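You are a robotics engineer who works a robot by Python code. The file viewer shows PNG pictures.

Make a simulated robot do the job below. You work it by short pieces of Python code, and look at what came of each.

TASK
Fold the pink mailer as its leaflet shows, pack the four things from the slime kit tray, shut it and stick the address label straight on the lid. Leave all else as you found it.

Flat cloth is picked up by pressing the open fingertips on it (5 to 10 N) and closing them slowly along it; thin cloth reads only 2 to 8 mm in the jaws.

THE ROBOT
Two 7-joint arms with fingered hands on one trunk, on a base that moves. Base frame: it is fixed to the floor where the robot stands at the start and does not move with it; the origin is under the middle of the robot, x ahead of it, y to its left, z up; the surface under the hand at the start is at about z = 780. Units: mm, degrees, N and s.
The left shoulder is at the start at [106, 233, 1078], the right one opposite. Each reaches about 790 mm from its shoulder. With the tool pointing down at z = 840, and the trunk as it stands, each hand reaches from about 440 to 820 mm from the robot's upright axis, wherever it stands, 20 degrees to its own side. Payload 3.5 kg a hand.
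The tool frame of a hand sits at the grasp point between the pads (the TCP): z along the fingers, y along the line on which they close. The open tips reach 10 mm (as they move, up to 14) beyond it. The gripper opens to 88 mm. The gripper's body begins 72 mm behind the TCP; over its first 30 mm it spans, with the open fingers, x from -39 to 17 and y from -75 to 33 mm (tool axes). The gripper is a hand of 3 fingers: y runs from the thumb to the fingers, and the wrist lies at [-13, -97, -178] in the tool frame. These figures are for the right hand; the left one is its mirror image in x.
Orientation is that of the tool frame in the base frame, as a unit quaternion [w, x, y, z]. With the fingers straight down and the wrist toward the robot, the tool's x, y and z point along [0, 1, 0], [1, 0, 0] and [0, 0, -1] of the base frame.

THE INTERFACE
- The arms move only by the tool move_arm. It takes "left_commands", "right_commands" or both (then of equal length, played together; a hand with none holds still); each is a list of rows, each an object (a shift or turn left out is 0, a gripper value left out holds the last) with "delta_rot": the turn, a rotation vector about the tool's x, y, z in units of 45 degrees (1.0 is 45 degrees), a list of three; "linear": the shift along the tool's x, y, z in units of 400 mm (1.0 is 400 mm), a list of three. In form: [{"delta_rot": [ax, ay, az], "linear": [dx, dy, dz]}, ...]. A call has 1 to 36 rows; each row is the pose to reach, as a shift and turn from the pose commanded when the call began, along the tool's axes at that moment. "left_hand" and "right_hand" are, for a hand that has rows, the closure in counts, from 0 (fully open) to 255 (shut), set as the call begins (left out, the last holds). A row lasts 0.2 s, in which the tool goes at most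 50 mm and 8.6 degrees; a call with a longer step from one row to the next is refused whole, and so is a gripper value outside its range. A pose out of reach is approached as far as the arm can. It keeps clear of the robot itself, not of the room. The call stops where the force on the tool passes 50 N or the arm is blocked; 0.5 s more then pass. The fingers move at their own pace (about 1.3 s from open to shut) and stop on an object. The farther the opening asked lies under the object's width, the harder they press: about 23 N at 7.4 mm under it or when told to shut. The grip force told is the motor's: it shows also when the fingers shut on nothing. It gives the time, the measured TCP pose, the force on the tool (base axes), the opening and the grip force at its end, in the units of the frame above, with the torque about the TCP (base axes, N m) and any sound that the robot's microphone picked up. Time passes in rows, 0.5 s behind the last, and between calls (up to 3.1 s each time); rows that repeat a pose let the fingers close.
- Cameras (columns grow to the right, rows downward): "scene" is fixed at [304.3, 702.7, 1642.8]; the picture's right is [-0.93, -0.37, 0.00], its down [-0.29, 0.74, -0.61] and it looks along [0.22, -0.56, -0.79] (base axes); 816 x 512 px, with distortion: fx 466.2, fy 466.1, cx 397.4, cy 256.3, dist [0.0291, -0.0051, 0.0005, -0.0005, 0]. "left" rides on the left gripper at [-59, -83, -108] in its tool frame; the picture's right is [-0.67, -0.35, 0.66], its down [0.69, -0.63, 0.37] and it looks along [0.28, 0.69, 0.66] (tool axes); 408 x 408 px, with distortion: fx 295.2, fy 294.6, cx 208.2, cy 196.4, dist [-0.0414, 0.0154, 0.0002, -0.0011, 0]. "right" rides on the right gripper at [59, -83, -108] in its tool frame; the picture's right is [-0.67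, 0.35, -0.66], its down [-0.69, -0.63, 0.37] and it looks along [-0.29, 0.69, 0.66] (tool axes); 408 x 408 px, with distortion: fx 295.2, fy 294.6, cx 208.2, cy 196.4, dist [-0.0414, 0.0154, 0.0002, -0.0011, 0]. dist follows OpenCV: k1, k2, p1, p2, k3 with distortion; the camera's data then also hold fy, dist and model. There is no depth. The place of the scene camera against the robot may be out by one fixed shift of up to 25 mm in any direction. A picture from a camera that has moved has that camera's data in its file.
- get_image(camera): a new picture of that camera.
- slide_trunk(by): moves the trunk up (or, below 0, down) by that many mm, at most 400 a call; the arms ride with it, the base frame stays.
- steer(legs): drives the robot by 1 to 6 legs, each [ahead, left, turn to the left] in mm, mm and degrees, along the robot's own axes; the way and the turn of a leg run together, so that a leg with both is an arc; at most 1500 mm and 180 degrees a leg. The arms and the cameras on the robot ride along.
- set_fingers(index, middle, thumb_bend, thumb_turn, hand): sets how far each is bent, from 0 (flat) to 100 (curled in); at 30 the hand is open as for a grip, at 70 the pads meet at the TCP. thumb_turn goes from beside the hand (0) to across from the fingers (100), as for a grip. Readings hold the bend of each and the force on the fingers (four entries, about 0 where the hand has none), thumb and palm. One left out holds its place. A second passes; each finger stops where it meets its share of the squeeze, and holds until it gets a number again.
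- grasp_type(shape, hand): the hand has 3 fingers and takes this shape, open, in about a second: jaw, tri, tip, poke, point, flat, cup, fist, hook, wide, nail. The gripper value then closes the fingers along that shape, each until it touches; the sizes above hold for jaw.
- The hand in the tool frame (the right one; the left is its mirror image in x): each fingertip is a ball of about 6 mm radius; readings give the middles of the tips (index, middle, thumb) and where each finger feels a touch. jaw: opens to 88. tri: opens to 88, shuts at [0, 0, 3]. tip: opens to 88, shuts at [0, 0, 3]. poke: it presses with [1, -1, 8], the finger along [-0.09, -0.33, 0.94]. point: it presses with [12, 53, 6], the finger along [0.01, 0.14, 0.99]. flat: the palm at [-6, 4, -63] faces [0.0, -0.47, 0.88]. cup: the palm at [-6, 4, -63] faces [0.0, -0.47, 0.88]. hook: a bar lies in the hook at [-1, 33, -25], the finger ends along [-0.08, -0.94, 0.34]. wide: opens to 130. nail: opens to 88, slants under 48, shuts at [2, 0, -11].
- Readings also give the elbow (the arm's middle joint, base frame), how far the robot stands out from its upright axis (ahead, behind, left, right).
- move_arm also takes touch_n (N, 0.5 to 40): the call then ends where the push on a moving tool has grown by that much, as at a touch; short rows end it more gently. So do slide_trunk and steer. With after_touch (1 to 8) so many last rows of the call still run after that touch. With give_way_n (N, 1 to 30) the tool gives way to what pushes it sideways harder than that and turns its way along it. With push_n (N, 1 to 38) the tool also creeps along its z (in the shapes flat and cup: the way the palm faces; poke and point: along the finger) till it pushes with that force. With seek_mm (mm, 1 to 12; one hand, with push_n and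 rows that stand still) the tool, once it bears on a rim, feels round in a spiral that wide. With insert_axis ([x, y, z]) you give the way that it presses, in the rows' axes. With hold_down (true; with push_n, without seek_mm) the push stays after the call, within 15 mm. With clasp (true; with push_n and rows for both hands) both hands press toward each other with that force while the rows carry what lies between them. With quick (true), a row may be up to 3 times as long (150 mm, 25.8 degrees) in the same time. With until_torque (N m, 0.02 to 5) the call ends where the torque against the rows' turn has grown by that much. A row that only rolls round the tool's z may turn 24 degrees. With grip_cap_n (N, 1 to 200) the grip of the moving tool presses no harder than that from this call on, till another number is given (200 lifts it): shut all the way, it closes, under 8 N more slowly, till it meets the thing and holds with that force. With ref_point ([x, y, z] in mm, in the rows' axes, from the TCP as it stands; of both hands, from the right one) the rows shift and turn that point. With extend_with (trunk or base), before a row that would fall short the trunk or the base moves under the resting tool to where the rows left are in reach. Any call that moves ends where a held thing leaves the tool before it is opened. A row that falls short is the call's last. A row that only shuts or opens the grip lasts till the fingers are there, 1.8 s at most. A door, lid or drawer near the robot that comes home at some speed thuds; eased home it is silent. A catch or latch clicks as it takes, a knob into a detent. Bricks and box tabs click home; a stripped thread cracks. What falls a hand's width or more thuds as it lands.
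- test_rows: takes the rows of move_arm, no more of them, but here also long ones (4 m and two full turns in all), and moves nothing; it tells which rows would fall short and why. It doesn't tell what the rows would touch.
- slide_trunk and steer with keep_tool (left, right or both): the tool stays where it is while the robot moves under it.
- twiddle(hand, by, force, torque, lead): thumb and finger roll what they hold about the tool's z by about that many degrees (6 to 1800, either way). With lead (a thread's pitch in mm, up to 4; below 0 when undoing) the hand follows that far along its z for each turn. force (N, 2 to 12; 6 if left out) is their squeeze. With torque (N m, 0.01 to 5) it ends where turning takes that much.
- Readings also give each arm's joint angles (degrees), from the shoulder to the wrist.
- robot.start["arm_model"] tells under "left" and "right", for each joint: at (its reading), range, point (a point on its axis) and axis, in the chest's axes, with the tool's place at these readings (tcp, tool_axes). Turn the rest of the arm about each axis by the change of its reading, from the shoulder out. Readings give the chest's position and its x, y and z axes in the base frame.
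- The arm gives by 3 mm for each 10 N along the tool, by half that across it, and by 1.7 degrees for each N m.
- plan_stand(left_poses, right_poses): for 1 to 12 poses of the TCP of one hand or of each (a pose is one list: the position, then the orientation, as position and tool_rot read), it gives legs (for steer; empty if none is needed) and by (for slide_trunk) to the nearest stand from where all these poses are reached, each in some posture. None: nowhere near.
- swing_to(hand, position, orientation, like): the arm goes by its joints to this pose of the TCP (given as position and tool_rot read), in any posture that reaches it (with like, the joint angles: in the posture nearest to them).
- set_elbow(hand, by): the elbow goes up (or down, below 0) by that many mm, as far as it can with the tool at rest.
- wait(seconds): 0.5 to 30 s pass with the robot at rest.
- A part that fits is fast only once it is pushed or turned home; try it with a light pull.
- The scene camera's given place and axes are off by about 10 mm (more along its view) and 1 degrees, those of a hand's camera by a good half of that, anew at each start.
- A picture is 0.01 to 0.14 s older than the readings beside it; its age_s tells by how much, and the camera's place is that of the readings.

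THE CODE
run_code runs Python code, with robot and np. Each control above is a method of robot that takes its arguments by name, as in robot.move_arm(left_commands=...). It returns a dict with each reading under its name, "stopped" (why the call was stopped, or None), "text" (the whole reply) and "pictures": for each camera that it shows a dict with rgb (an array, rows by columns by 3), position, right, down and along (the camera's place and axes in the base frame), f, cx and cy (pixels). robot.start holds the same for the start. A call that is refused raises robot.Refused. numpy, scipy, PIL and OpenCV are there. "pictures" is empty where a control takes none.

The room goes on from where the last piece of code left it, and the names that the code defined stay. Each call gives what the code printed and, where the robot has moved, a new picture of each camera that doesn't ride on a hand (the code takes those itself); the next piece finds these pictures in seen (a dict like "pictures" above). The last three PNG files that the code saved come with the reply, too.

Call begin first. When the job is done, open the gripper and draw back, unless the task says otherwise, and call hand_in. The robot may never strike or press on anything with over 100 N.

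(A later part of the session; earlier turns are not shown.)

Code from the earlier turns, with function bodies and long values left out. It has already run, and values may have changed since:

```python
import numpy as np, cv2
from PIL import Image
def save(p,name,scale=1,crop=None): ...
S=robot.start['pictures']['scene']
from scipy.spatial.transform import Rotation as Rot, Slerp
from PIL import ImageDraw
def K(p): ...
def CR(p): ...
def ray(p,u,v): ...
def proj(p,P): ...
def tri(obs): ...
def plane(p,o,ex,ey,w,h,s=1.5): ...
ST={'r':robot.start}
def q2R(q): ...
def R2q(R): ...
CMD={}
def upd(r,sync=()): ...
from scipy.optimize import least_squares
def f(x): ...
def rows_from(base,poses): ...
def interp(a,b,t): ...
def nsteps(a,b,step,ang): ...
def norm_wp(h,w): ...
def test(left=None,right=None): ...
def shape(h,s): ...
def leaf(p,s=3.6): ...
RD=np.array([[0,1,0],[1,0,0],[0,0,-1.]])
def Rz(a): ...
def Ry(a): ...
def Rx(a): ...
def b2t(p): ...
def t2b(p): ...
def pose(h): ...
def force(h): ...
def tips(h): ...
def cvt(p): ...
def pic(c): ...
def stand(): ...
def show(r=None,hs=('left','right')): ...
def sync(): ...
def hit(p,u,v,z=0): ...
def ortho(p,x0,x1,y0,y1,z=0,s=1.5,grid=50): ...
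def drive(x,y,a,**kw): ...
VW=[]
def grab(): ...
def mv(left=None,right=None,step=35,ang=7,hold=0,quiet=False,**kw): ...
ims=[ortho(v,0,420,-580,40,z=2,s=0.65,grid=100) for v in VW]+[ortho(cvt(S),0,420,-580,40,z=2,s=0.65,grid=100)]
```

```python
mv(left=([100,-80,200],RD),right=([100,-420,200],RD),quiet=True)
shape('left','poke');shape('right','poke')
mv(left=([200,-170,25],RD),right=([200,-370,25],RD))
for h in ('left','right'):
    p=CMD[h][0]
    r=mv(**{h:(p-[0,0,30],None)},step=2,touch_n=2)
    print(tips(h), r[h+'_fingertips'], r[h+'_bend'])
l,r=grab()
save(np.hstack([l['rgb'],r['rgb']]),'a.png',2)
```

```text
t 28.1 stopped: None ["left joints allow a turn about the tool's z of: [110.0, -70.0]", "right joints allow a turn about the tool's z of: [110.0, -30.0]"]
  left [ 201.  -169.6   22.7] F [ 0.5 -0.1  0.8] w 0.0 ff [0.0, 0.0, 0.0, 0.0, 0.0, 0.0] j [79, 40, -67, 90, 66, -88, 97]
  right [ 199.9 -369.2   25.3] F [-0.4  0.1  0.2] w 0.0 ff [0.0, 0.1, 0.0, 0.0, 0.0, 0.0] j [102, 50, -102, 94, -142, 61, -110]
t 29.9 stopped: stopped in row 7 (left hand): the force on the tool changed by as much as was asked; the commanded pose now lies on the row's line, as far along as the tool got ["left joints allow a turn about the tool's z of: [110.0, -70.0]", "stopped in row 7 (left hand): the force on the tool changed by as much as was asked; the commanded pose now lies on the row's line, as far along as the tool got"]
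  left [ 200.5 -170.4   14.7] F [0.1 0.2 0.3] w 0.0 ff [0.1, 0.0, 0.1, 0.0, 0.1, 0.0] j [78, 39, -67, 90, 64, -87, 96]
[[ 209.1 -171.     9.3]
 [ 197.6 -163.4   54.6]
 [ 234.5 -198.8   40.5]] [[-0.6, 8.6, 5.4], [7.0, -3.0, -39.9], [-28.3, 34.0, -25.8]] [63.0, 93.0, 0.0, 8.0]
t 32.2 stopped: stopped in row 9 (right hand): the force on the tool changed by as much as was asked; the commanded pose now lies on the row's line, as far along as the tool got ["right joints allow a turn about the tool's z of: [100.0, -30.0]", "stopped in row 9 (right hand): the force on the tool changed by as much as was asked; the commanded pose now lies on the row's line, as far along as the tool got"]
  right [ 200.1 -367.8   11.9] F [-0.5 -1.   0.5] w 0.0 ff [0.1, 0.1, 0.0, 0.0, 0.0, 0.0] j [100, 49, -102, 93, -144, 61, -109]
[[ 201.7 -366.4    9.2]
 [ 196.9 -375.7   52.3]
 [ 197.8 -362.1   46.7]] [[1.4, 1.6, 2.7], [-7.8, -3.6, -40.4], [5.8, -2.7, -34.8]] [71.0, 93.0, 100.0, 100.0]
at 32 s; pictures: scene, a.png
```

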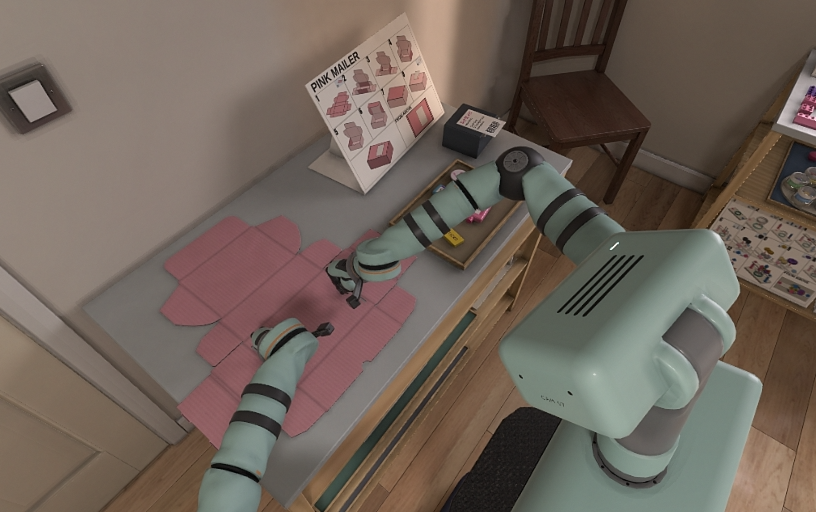

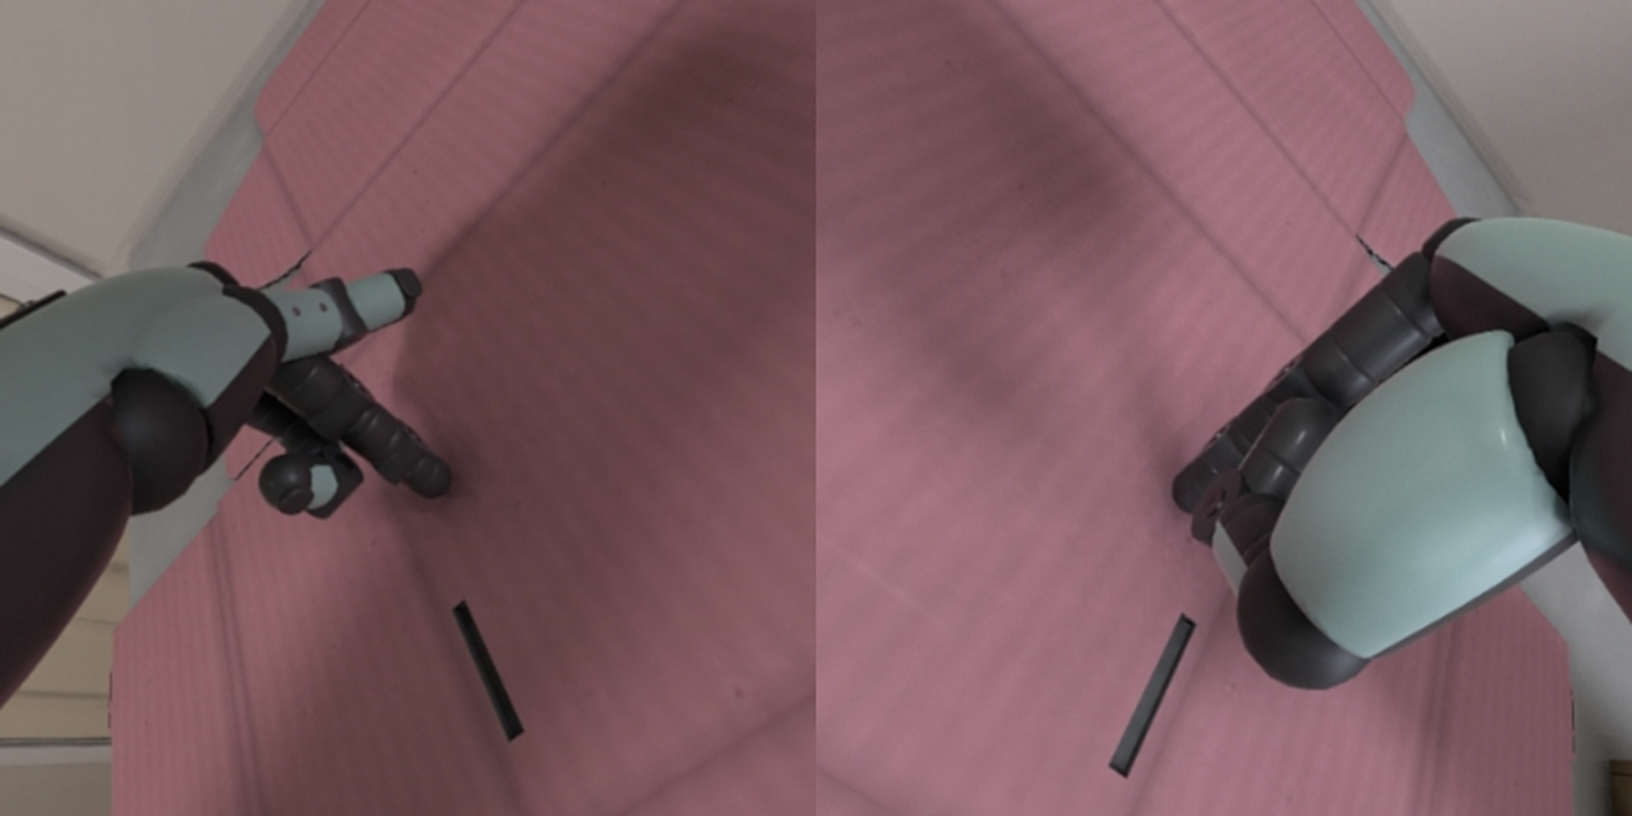

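```python
for i in range(3):
    r=mv(left=(CMD['left'][0]-[0,0,1],None),right=(CMD['right'][0]-[0,0,1],None),hold=2,quiet=True)
    print(CMD['left'][0][2],tips('left')[0],force('left'),CMD['right'][0][2],tips('right')[0],force('right'),r['left_bend'],r['right_bend'])
mv(left=(CMD['left'][0]+[0,0,60],None),right=(CMD['right'][0]+[0,0,60],None),quiet=True)
print(ST['r']['text'])
l,r=grab()
# slot centres by dark blob centroid in rectified views
SL={'LF':(164,-159),'LB':(244,-160),'RF':(162,-382),'RB':(242,-382)}
def slotc(v,xy,z=2,win=(28,20)):
    s=4; im=plane(v,[xy[0]+win[0],xy[1]+win[1],z],[0,-1,0],[-1,0,0],2*win[1],2*win[0],s).astype(float)
    if (im.sum(2)<1).mean()>0.01: return None
    red=im[...,0]-im[...,1]; m=(red<0.5*np.median(red)).astype(np.uint8)
    n,lab,st,ce=cv2.connectedComponentsWithStats(m)
    for i in range(1,n):
        if 100<st[i,3]<150 and 8<st[i,2]<32:
            P=np.array([xy[0]+win[0]-ce[i][1]/s,xy[1]+win[1]-ce[i][0]/s,z]); return proj(v,P)[0],P
OBS=[]
for i,v in enumerate(VW):
    for k,xy in SL.items():
        o=slotc(v,xy)
        if o is not None: OBS.append((i,k,o[0])); print(i,k,o[1])
```

```text
13.700000000000049 [ 208.4 -172.     9.9] [-0.9  0.8 -0.1] 10.899999999999979 [ 200.5 -366.4    8.7] [ 1.2 -0.6  3. ] [63.0, 93.0, 0.0, 10.0] [71.0, 93.0, 100.0, 100.0]
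12.700000000000049 [ 204.5 -170.9    9. ] [-1.1  0.1  0.8] 9.899999999999979 [ 198.9 -366.     8.9] [ 0.8 -1.6  5.9] [68.0, 93.0, 0.0, 8.0] [71.0, 93.0, 100.0, 100.0]
11.700000000000049 [ 204.1 -170.7    8.7] [0.7 0.2 3. ] 8.899999999999979 [ 199.3 -367.1    9.4] [ 1.3 -0.1  5.8] [67.0, 93.0, 0.0, 6.0] [71.0, 93.0, 100.0, 100.0]
time: 37.9
left_position: [652.6, 420.2, 852.4]
left_tool_rot: [0.0, 0.799, 0.601, 0.0]
left_contact_force: [0.8, -0.3, -0.4]
left_torque: [0.0, -0.01, 0.01]
left_gripper_width: 0.0
left_gripper_force: 0.1
left_shape: poke
left_bend: [62.0, 93.0, 0.0, 6.0]
left_finger forces: [0.1, 0.1, 0.1, 0.0, 0.1, 0.0]
left_fingertips: [[0.6, 9.1, 4.9], [7.0, -3.0, -39.9], [-29.0, 34.2, -25.7]]
left_joint angles: [82.8, 41.9, -63.8, 92.7, 72.5, -93.2, 97.3]
left_elbow: [494.1, 740.9, 1027.5]
right_position: [595.6, 231.7, 848.7]
right_tool_rot: [-0.005, 0.799, 0.601, -0.001]
right_contact_force: [-0.1, 0.3, 0.2]
right_torque: [-0.01, 0.0, -0.02]
right_gripper_width: 0.0
right_gripper_force: 0.1
right_shape: poke
right_bend: [71.0, 93.0, 100.0, 100.0]
right_finger forces: [0.1, 0.1, 0.0, 0.0, 0.1, 0.0]
right_fingertips: [[2.4, -0.2, 2.9], [-7.8, -3.6, -40.4], [5.8, -2.7, -34.8]]
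right_joint angles: [106.7, 52.2, -100.9, 96.6, -137.7, 63.9, -114.0]
right_elbow: [292.8, 77.6, 1141.1]
left joints allow a turn about the tool's z of: [120.0, -60.0]
right joints allow a turn about the tool's z of: [110.0, -40.0]
trunk travel left (down, up): [-161.0, 294.0]
robot x, y, heading: [34.5, 521.2, -16.3]
stands out: [667.0, 262.0, 405.0, 429.0]
chest position: [77.0, 509.7, 1078.7]
chest axes: [[0.9338, -0.2738, -0.2305], [0.2814, 0.9596, 0.0001], [0.2212, -0.065, 0.9731]]
0 LB [ 245.6 -158.7    2. ]
1 RF [ 161.3 -375.2    2. ]
1 RB [ 243.9 -375.9    2. ]
2 LF [ 163.9 -159.3    2. ]
2 LB [ 243.7 -159.9    2. ]
2 RB [ 243.3 -382.6    2. ]
3 LB [ 243.8 -148.3    2. ]
3 RF [ 160.4 -377.7    2. ]
3 RB [ 244.2 -378.3    2. ]
4 LF [ 163.1 -159.1    2. ]
4 LB [ 244.3 -159.7    2. ]
4 RF [ 161.  -382.6    2. ]
5 LF [ 157.4 -148.9    2. ]
5 LB [ 243.1 -148.7    2. ]
5 RF [ 156.5 -378.7    2. ]
5 RB [ 240.4 -379.3    2. ]
6 LF [ 163.4 -160.2    2. ]
6 LB [ 244.1 -161.     2. ]
6 RB [ 242.4 -383.7    2. ]
7 LB [ 246.4 -148.5    2. ]
7 RF [ 161.8 -378.6    2. ]
7 RB [ 246.2 -379.1    2. ]
10 LF [ 166.  -157.6    2. ]
10 LB [ 245.7 -158.3    2. ]
11 RF [ 157.4 -377.1    2. ]
at 38 s; pictures: scene
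```

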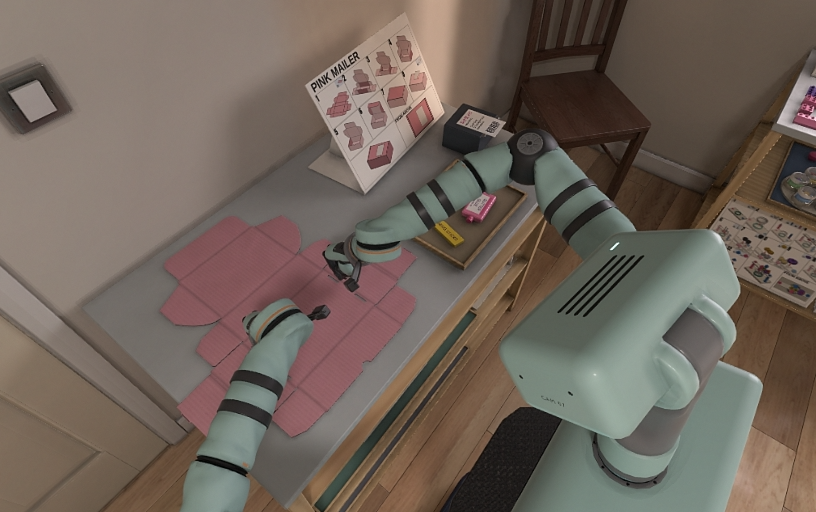

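```python
r=shape('left','jaw');print(r['left_bend']); r=shape('right','jaw');print(r['right_bend'])
l,r=grab()
def corr(v,x):
    q=dict(v); C=CR(v); Rc=Rot.from_rotvec(np.radians(x[3:6])).as_matrix()
    q['position']=v['position']+C.T@x[:3]; C2=Rc.T@C
    q['right'],q['down'],q['along']=C2; return q
# more features by template matching against view 2/4/1
def patch(v,xy,w,s=2,z=2.5):
    im=plane(v,[xy[0]+w,xy[1]+w,z],[0,-1,0],[-1,0,0],2*w,2*w,s).astype(np.float32)
    if (im.sum(2)<1).mean()>0.001: return None
    g=(im[...,0]-im[...,1])/(np.percentile(im[...,0],70)+1); return g
FE={'a':((126,-80),2),'b':((62,-90),2),'c':((283,-82),0),'d':((358,-160),0),'e':((358,-380),2),'f':((122,-458),1),'g':((55,-445),1),'h':((277,-458),1),'i':((497,-168),0),'j':((497,-375),1),'k':((478,-90),0),'l':((475,-445),1),'m':((128,-545),1),'n':((135,5),2)}
OB2=list(OBS); PT={k:np.array(v,float) for k,v in SL.items()}
for k,(xy,ref) in FE.items():
    T=patch(VW[ref],xy,16)
    if T is None: continue
    PT[k]=np.array(xy,float)
    for i,v in enumerate(VW):
        I=patch(v,xy,30)
        if I is None: continue
        m=cv2.matchTemplate(I,T,cv2.TM_CCOEFF_NORMED); _,mx,_,loc=cv2.minMaxLoc(m)
        if mx>0.88:
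            P=[xy[0]+14-loc[1]/2,xy[1]+14-loc[0]/2,2.5]; OB2.append((i,k,proj(v,P)[0]))
keys=list(PT)
def res(x):
    cs={'left':x[:6],'right':x[6:12]}; P=x[12:].reshape(-1,2); V=[corr(v,cs[v['cam']]) for v in VW]; out=[]
    for i,k,uv in OB2: out+=list(proj(V[i],np.r_[P[keys.index(k)],2.5])[0]-uv)
    out+=list(x[:3]/6)+list(x[3:6]/0.8)+list(x[6:9]/6)+list(x[9:12]/0.8)+list((P-np.array([PT[k] for k in keys])).ravel()/100)
    return np.array(out)
s=least_squares(res,np.r_[np.zeros(12),np.array([PT[k] for k in keys]).ravel()],loss='soft_l1')
np.set_printoptions(precision=2)
print(len(OB2),s.x[:12],np.median(np.abs(s.fun)),np.abs(s.fun).max()); print(dict(zip(keys,s.x[12:].reshape(-1,2))))
CAL={'left':s.x[:6],'right':s.x[6:12]}
def mark(v,P,scale=2,col=(255,255,0),im=None):
    im=Image.fromarray(v['rgb']).resize((v['rgb'].shape[1]*scale,v['rgb'].shape[0]*scale),Image.LANCZOS) if im is None else Image.fromarray(im)
    d=ImageDraw.Draw(im)
    for u,w in (proj(v,P)+0.5)*scale: d.ellipse([u-3,w-3,u+3,w+3],outline=col)
    return np.array(im)
save(np.hstack([mark(corr(v,CAL[v['cam']]),v['tips'],im=mark(v,v['tips'],col=(255,0,0))) for v in (l,r)]),'a.png')
np.set_printoptions(precision=1)
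```

```text
[32.0, 36.0, 0.0, 0.0]
[33.0, 33.0, 35.0, 98.0]
96 [ 0.61  0.13 -4.59 -0.24 -0.43 -0.21  4.26  4.72 12.54  0.21 -0.47  0.07] 0.3012876611816466 8.147314765178265
{'LF': array([ 162.98, -157.44]), 'LB': array([ 244.91, -157.61]), 'RF': array([ 162.54, -382.16]), 'RB': array([ 244.23, -382.33]), 'a': array([124.89, -77.63]), 'b': array([ 59.74, -88.34]), 'c': array([282.79, -79.64]), 'd': array([ 358.05, -159.5 ]), 'e': array([ 362.98, -380.32]), 'f': array([ 124.47, -463.71]), 'g': array([  59.33, -451.28]), 'h': array([ 275.48, -462.4 ]), 'i': array([ 500.03, -166.31]), 'j': array([ 492.95, -380.08]), 'k': array([480.79, -88.45]), 'l': array([ 469.61, -441.28]), 'm': array([ 130.93, -548.82]), 'n': array([133.61,   8.58])}
at 40 s; pictures: scene, a.png
```

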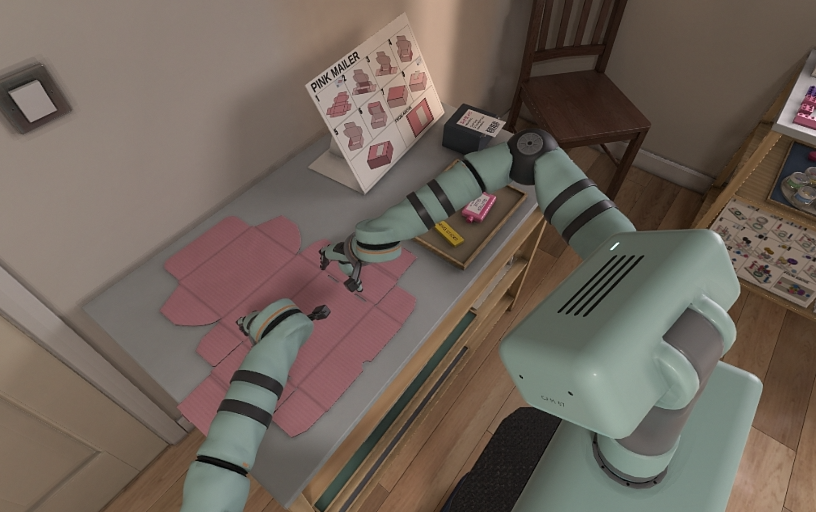

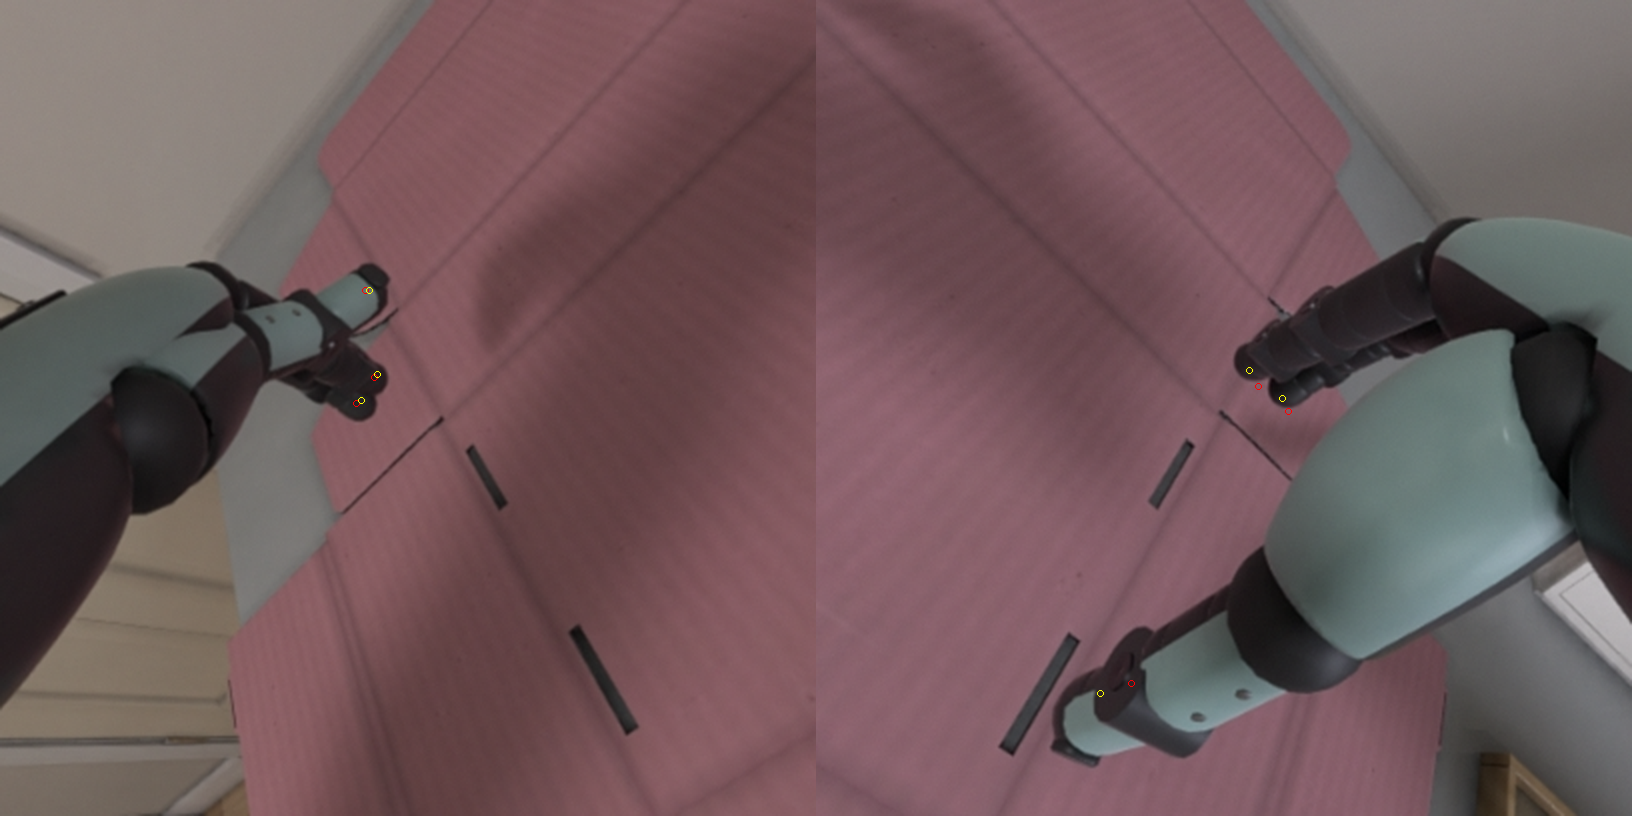

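```python
_pic=pic
def pic(c):
    q=_pic(c); return corr(q,CAL[c]) if c in CAL else q
def fing(h,**k):
    r=robot.set_fingers(hand=h,**k); upd(r); print(h,'bend',r[h+'_bend'],'tips',r[h+'_fingertips'],'ff',r[h+'_finger forces'],r['stopped']); return r
r=robot.wait(seconds=1); upd(r); print(r['left_bend'],r['left_finger forces'])
r=fing('left',index=30,middle=30,thumb_bend=30,thumb_turn=100); print(r['text'])
save(pic('left'),'a.png',2)
```

```text
[27.0, 30.0, 0.0, 0.0] [0.0, 0.0, 0.1, 0.0, 0.0, 0.0]
left bend [30.0, 30.0, 33.0, 40.0] tips [[-5.2, 50.0, 2.0], [9.3, 49.8, 3.3], [-57.7, -2.5, -15.2]] ff [0.0, 0.0, 0.0, 0.1, 0.0, 0.0] None
time: 44.8
left_position: [652.4, 420.2, 852.3]
left_tool_rot: [0.0, 0.799, 0.601, 0.0]
left_contact_force: [0.8, -0.5, 0.5]
left_mean force: [-0.09, -0.05, 0.09]
left_torque: [0.01, 0.01, 0.02]
left_gripper_width: 60.8
left_gripper_force: 0.0
left_shape: fingers
left_bend: [30.0, 30.0, 33.0, 40.0]
left_finger forces: [0.0, 0.0, 0.0, 0.1, 0.0, 0.0]
left_fingertips: [[-5.2, 50.0, 2.0], [9.3, 49.8, 3.3], [-57.7, -2.5, -15.2]]
left_joint angles: [82.8, 41.9, -63.8, 92.7, 72.5, -93.2, 97.3]
left_elbow: [494.1, 740.9, 1027.5]
right_position: [595.6, 231.7, 848.6]
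right_tool_rot: [-0.005, 0.799, 0.601, -0.001]
right_contact_force: [-0.5, -0.1, -0.4]
right_mean force: [0.16, -0.19, -0.11]
right_torque: [0.0, 0.01, 0.01]
right_gripper_width: 80.4
right_gripper_force: 0.0
right_shape: jaw
right_bend: [31.0, 30.0, 36.0, 97.0]
right_finger forces: [0.0, 0.0, 0.1, 0.0, 0.0, 0.0]
right_fingertips: [[5.2, 48.3, 3.1], [-8.8, 50.0, 3.0], [0.0, -50.6, 1.3]]
right_joint angles: [106.7, 52.2, -100.9, 96.6, -137.7, 63.9, -113.9]
right_elbow: [292.8, 77.6, 1141.1]
trunk travel left (down, up): [-161.0, 294.0]
robot x, y, heading: [34.5, 521.2, -16.3]
stands out: [686.0, 262.0, 405.0, 429.0]
chest position: [76.8, 509.7, 1078.7]
chest axes: [[0.9338, -0.2738, -0.2304], [0.2814, 0.9596, 0.0001], [0.2211, -0.065, 0.9731]]
at 45 s; pictures: scene, a.png
```

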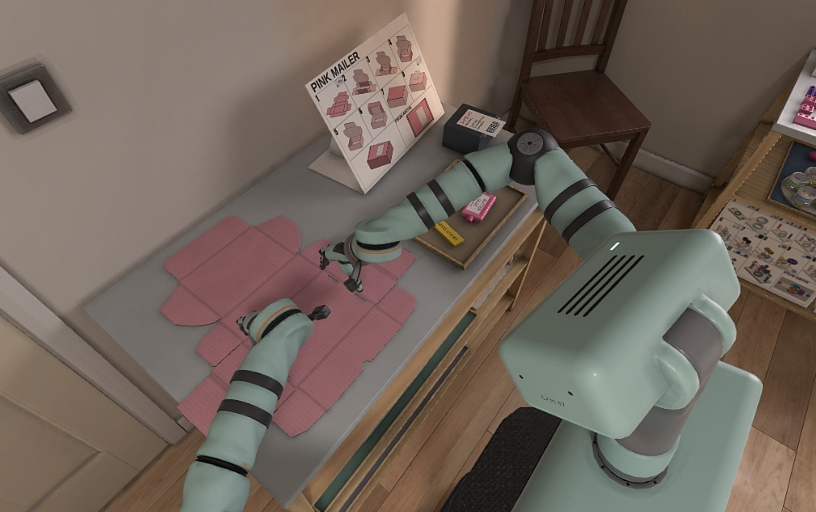

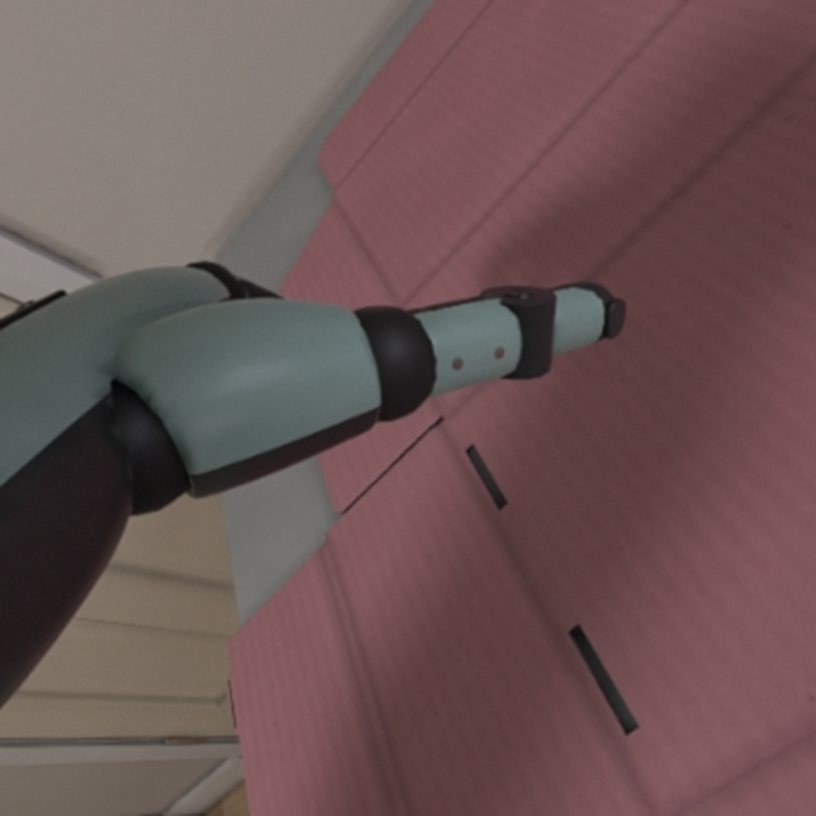

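```python
r=robot.wait(seconds=1.5); upd(r); print(r['left_bend'])
r=shape('left','jaw'); print(r['left_bend'])
mv(left=([120,-60,190],RD),right=([200,-380,150],RD),quiet=True)
print(ST['r']['left_bend'])
# aim left camera's free region at the right hand
mv(left=([110,-150,130],Rz(-65)@Ry(-25)@RD))
v=pic('left'); save(mark(v,tips('right')),'a.png')
```

```text
[30.0, 30.0, 30.0, 97.0]
[30.0, 30.0, 30.0, 97.0]
[30.0, 30.0, 30.0, 97.0]
t 54.5 stopped: None ["left joints allow a turn about the tool's z of: [240.0, -100.0]"]
  left [ 112.1 -149.3  130. ] F [ 0.4 -0.2  0.5] w 88.0 ff [0.0, 0.1, 0.0, 0.1, 0.0, 0.1] j [58, 64, -41, 112, 102, -44, -5]
at 55 s; pictures: scene, a.png
```

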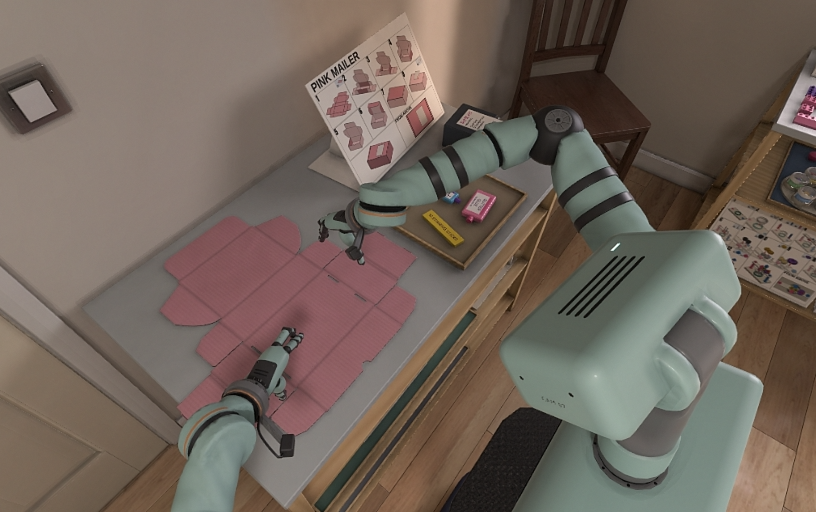

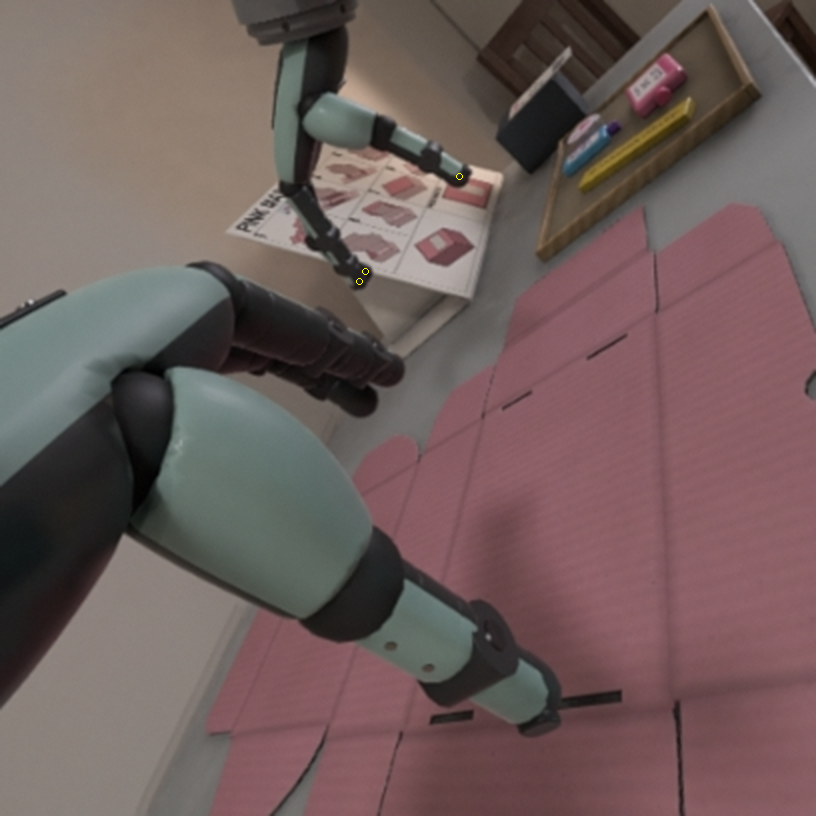

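```python
mv(right=([215,-350,90],RD),left=([120,-140,150],Rz(-65)@Ry(-28)@RD),quiet=True)
def toolview(v,h,s=2.2):
    p,R=pose(h); im=plane(v,p+R@[0,130,-220],-R[:,1],R[:,2],290,250,s)
    im=Image.fromarray(im); d=ImageDraw.Draw(im,'RGBA')
    for y in range(-150,131,25): d.line([((130-y)*s,0),((130-y)*s,im.height)],fill=(0,255,255,70)); d.text(((130-y)*s+2,2),str(y),fill=(255,255,0))
    for z in range(-200,31,25): d.line([(0,(z+220)*s),(im.width,(z+220)*s)],fill=(0,255,255,70)); d.text((2,(z+220)*s),str(z),fill=(255,255,0))
    return np.array(im)
def settle(h,t=1.0):
    r=robot.wait(seconds=t); upd(r); print(h,r[h+'_shape'],r[h+'_bend'],r[h+'_fingertips'],r[h+'_gripper_width'])
ims=[]
settle('right',.5); ims.append(toolview(pic('left'),'right'))
mv(right=(CMD['right'][0],None),right_hand=255,hold=6,quiet=True); settle('right',.5); ims.append(toolview(pic('left'),'right'))
for sname in ('nail','point','flat','poke'):
    shape('right',sname)
    if sname=='nail': mv(right=(CMD['right'][0],None),right_hand=170,hold=6,quiet=True)
    settle('right',2); ims.append(toolview(pic('left'),'right'))
save(np.vstack([np.hstack(ims[:3]),np.hstack(ims[3:])]),'a.png')
```

```text
right jaw [31.0, 30.0, 36.0, 97.0] [[5.2, 48.3, 3.1], [-8.8, 50.0, 3.0], [0.0, -50.6, 1.3]] 80.4
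right jaw [57.0, 71.0, 70.0, 100.0] [[5.9, 20.3, 2.6], [-10.4, 1.7, 3.1], [0.0, -3.3, 3.1]] 1.5
right nail [67.0, 93.0, 49.0, 100.0] [[1.2, 20.4, -10.0], [-7.3, -3.0, -39.9], [1.0, -22.6, -10.9]] 29.0
right point [29.0, 100.0, 99.0, 87.0] [[11.0, 53.4, -0.1], [-7.9, -6.2, -47.6], [14.9, 25.7, -23.4]] 0.1
right flat [0.0, 1.0, 70.0, 0.0] [[9.7, 81.5, -20.8], [-9.2, 86.5, -13.5], [34.8, 47.3, -38.9]] 0.0
right poke [71.0, 93.0, 100.0, 100.0] [[1.3, 0.2, 2.1], [-8.4, -3.8, -39.5], [5.3, -3.8, -34.2]] 0.0
at 82 s; pictures: scene, a.png
```

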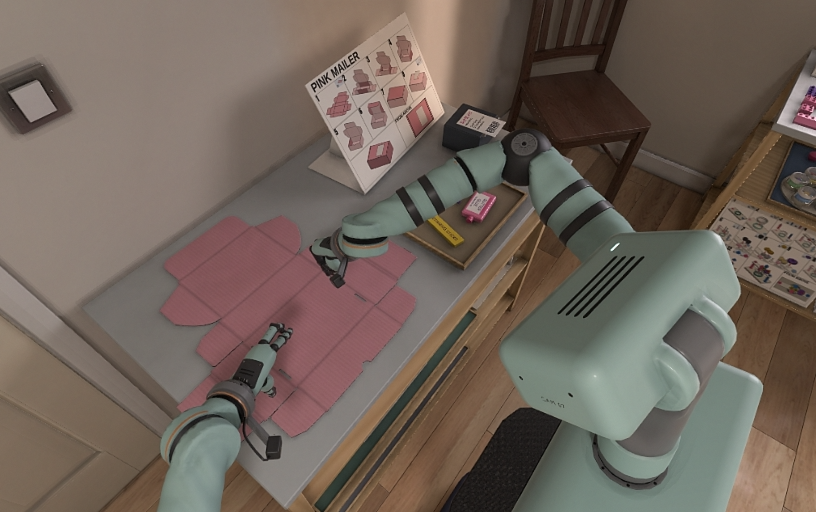

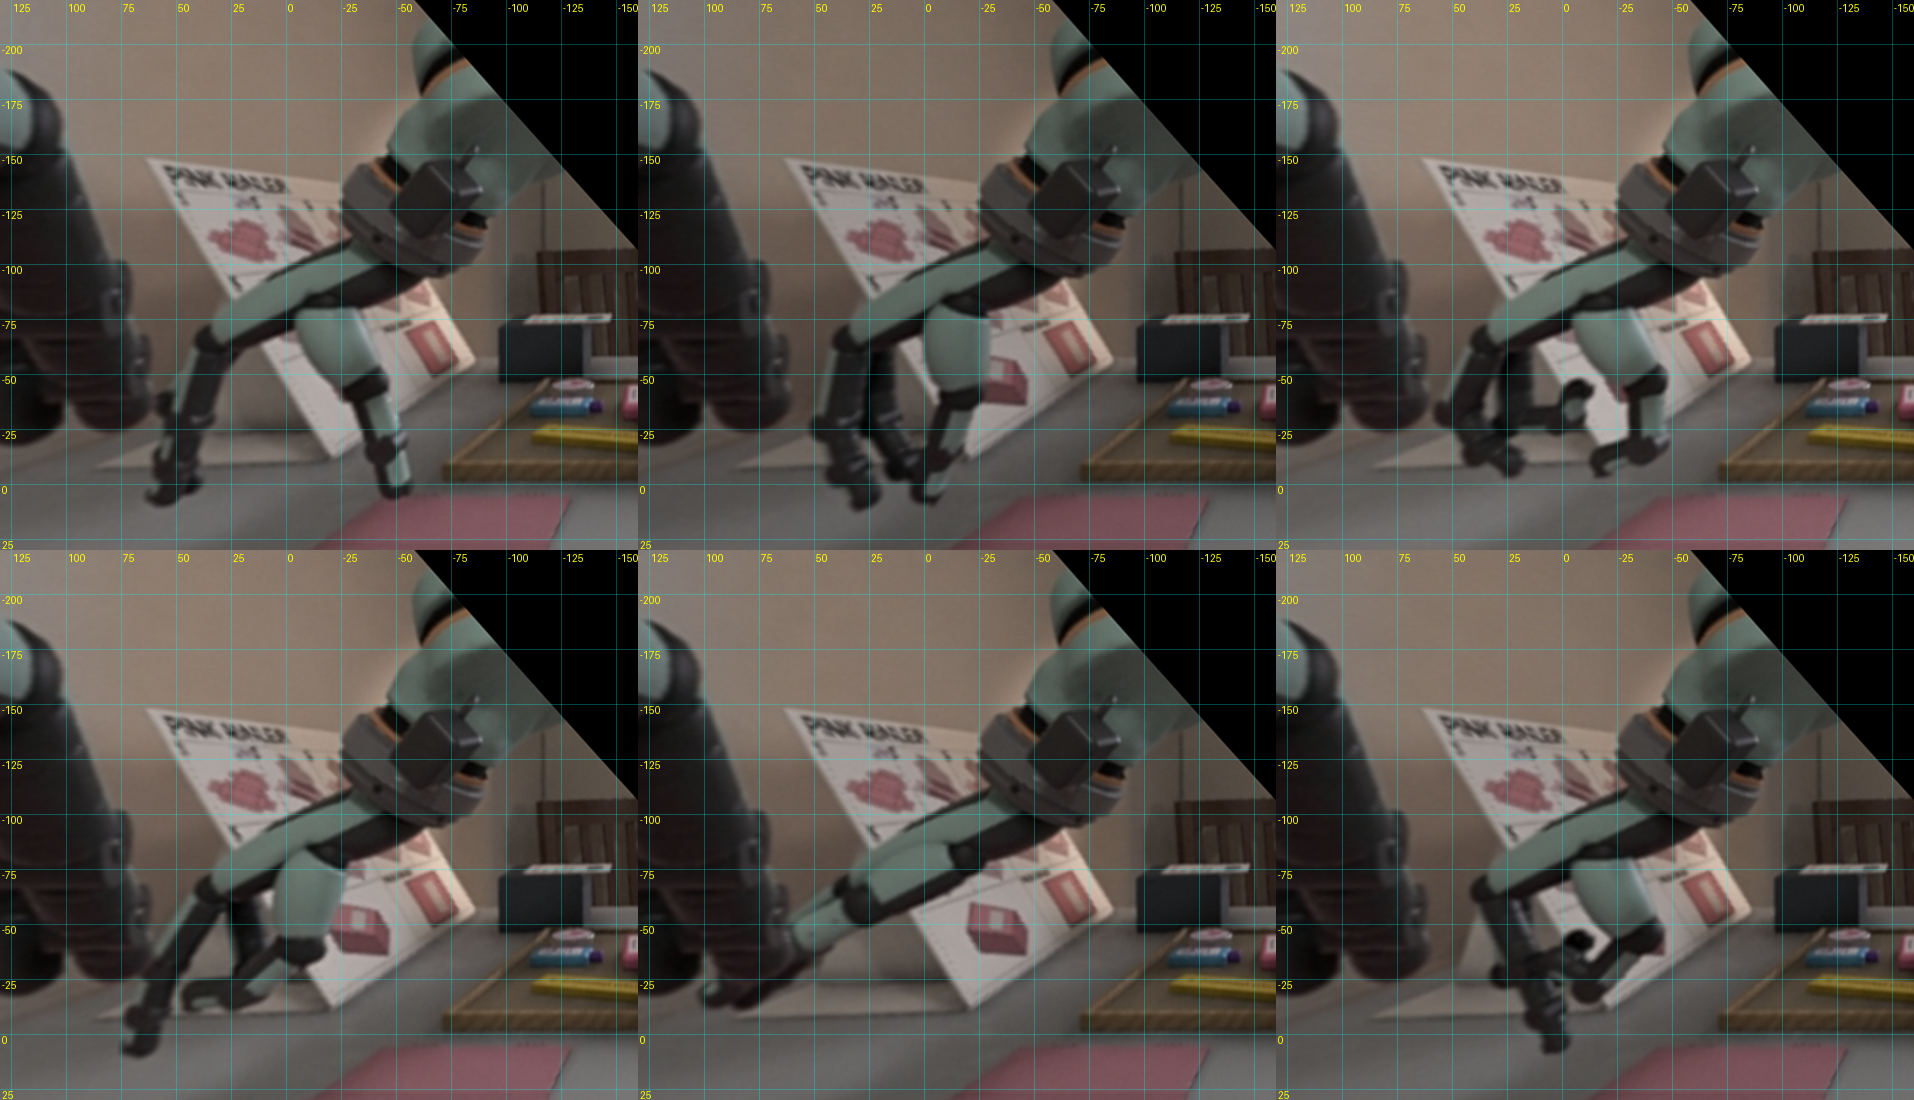

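```python
S0=cvt(S); S0['cam']='scene'
VC=[corr(v,CAL[v['cam']]) for v in VW]
PP=dict(zip(keys,s.x[12:].reshape(-1,2)))
so=[]
for k in SL:
    o=slotc(S0,PP[k]+[27,4],win=(28,20))
    print(k,o)
    if o is not None: so.append((np.r_[PP[k],2.5],o[0]))
for k,(xy,ref) in FE.items():
    T=patch(VC[ref],PP[k],20)
    if T is None: continue
    c0=PP[k]+[26,3]; I=patch(S0,c0,36)
    m=cv2.matchTemplate(I,T,cv2.TM_CCOEFF_NORMED); _,mx,_,loc=cv2.minMaxLoc(m)
    P=[c0[0]+16-loc[1]/2,c0[1]+16-loc[0]/2,2.5]; print(k,round(mx,2),np.array(P)[:2]-PP[k])
    if mx>0.9: so.append((np.r_[PP[k],2.5],proj(S0,P)[0]))
def f(x): 
    v=corr(S0,x); return np.r_[np.concatenate([proj(v,P)[0]-uv for P,uv in so])/0.4,x[:3]/20,x[3:]/1.0]
ss=least_squares(f,np.zeros(6),loss='soft_l1'); print(ss.x,np.round(ss.fun*0.4,1)); CAL['scene']=ss.x
Sc=corr(S0,ss.x)
sv=pic('scene')
save(mark(sv,np.vstack([tips('left'),tips('right')]),scale=4)[900:1500,1000:1500],'b.png',2)
save(ortho(Sc,20,590,-580,30,z=2.5,s=2.6,grid=50),'a.png')
```

```text
LF (array([284.7, 374.1]), array([ 187.5, -155.6,    2. ]))
LB (array([256.4, 350.3]), array([ 268.9, -156.5,    2. ]))
RF (array([359.7, 297.3]), array([ 185.8, -378. ,    2. ]))
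RB None
a 0.99 [26.  1.]
b 0.99 [26.5  1.5]
c 1.0 [22.5 -1. ]
d 0.99 [21.5 -1. ]
e 0.99 [21.  2.]
f 0.99 [21.5  5. ]
g 0.99 [22.   5.5]
h 1.0 [19.5  4. ]
i 0.99 [21.5 -2.5]
j 1.0 [20.  2.]
k 0.99 [21.5 -3. ]
l 1.0 [19.5  2.5]
m 0.99 [20.5  6. ]
n 0.94 [26.5  0.5]
[ 26.5   5.2 -16.9  -0.1  -0.3  -0.5] [ 0.1 -0.2  0.2 -0.1  0.4  0.1  0.1  0.2 -0.1  0.3 -0.7 -0.2 -0.5 -0.   0.3  0.2 -0.2  0.  -0.3 -0.  -0.2 -0.2 -0.1  0.4  0.8 -0.1 -0.3  0.1  0.6 -0.1 -0.2
 -0.   0.3 -0.2  0.5  0.1 -0.3 -0.  -0.1 -0.2]
at 82 s; pictures: b.png, a.png
```

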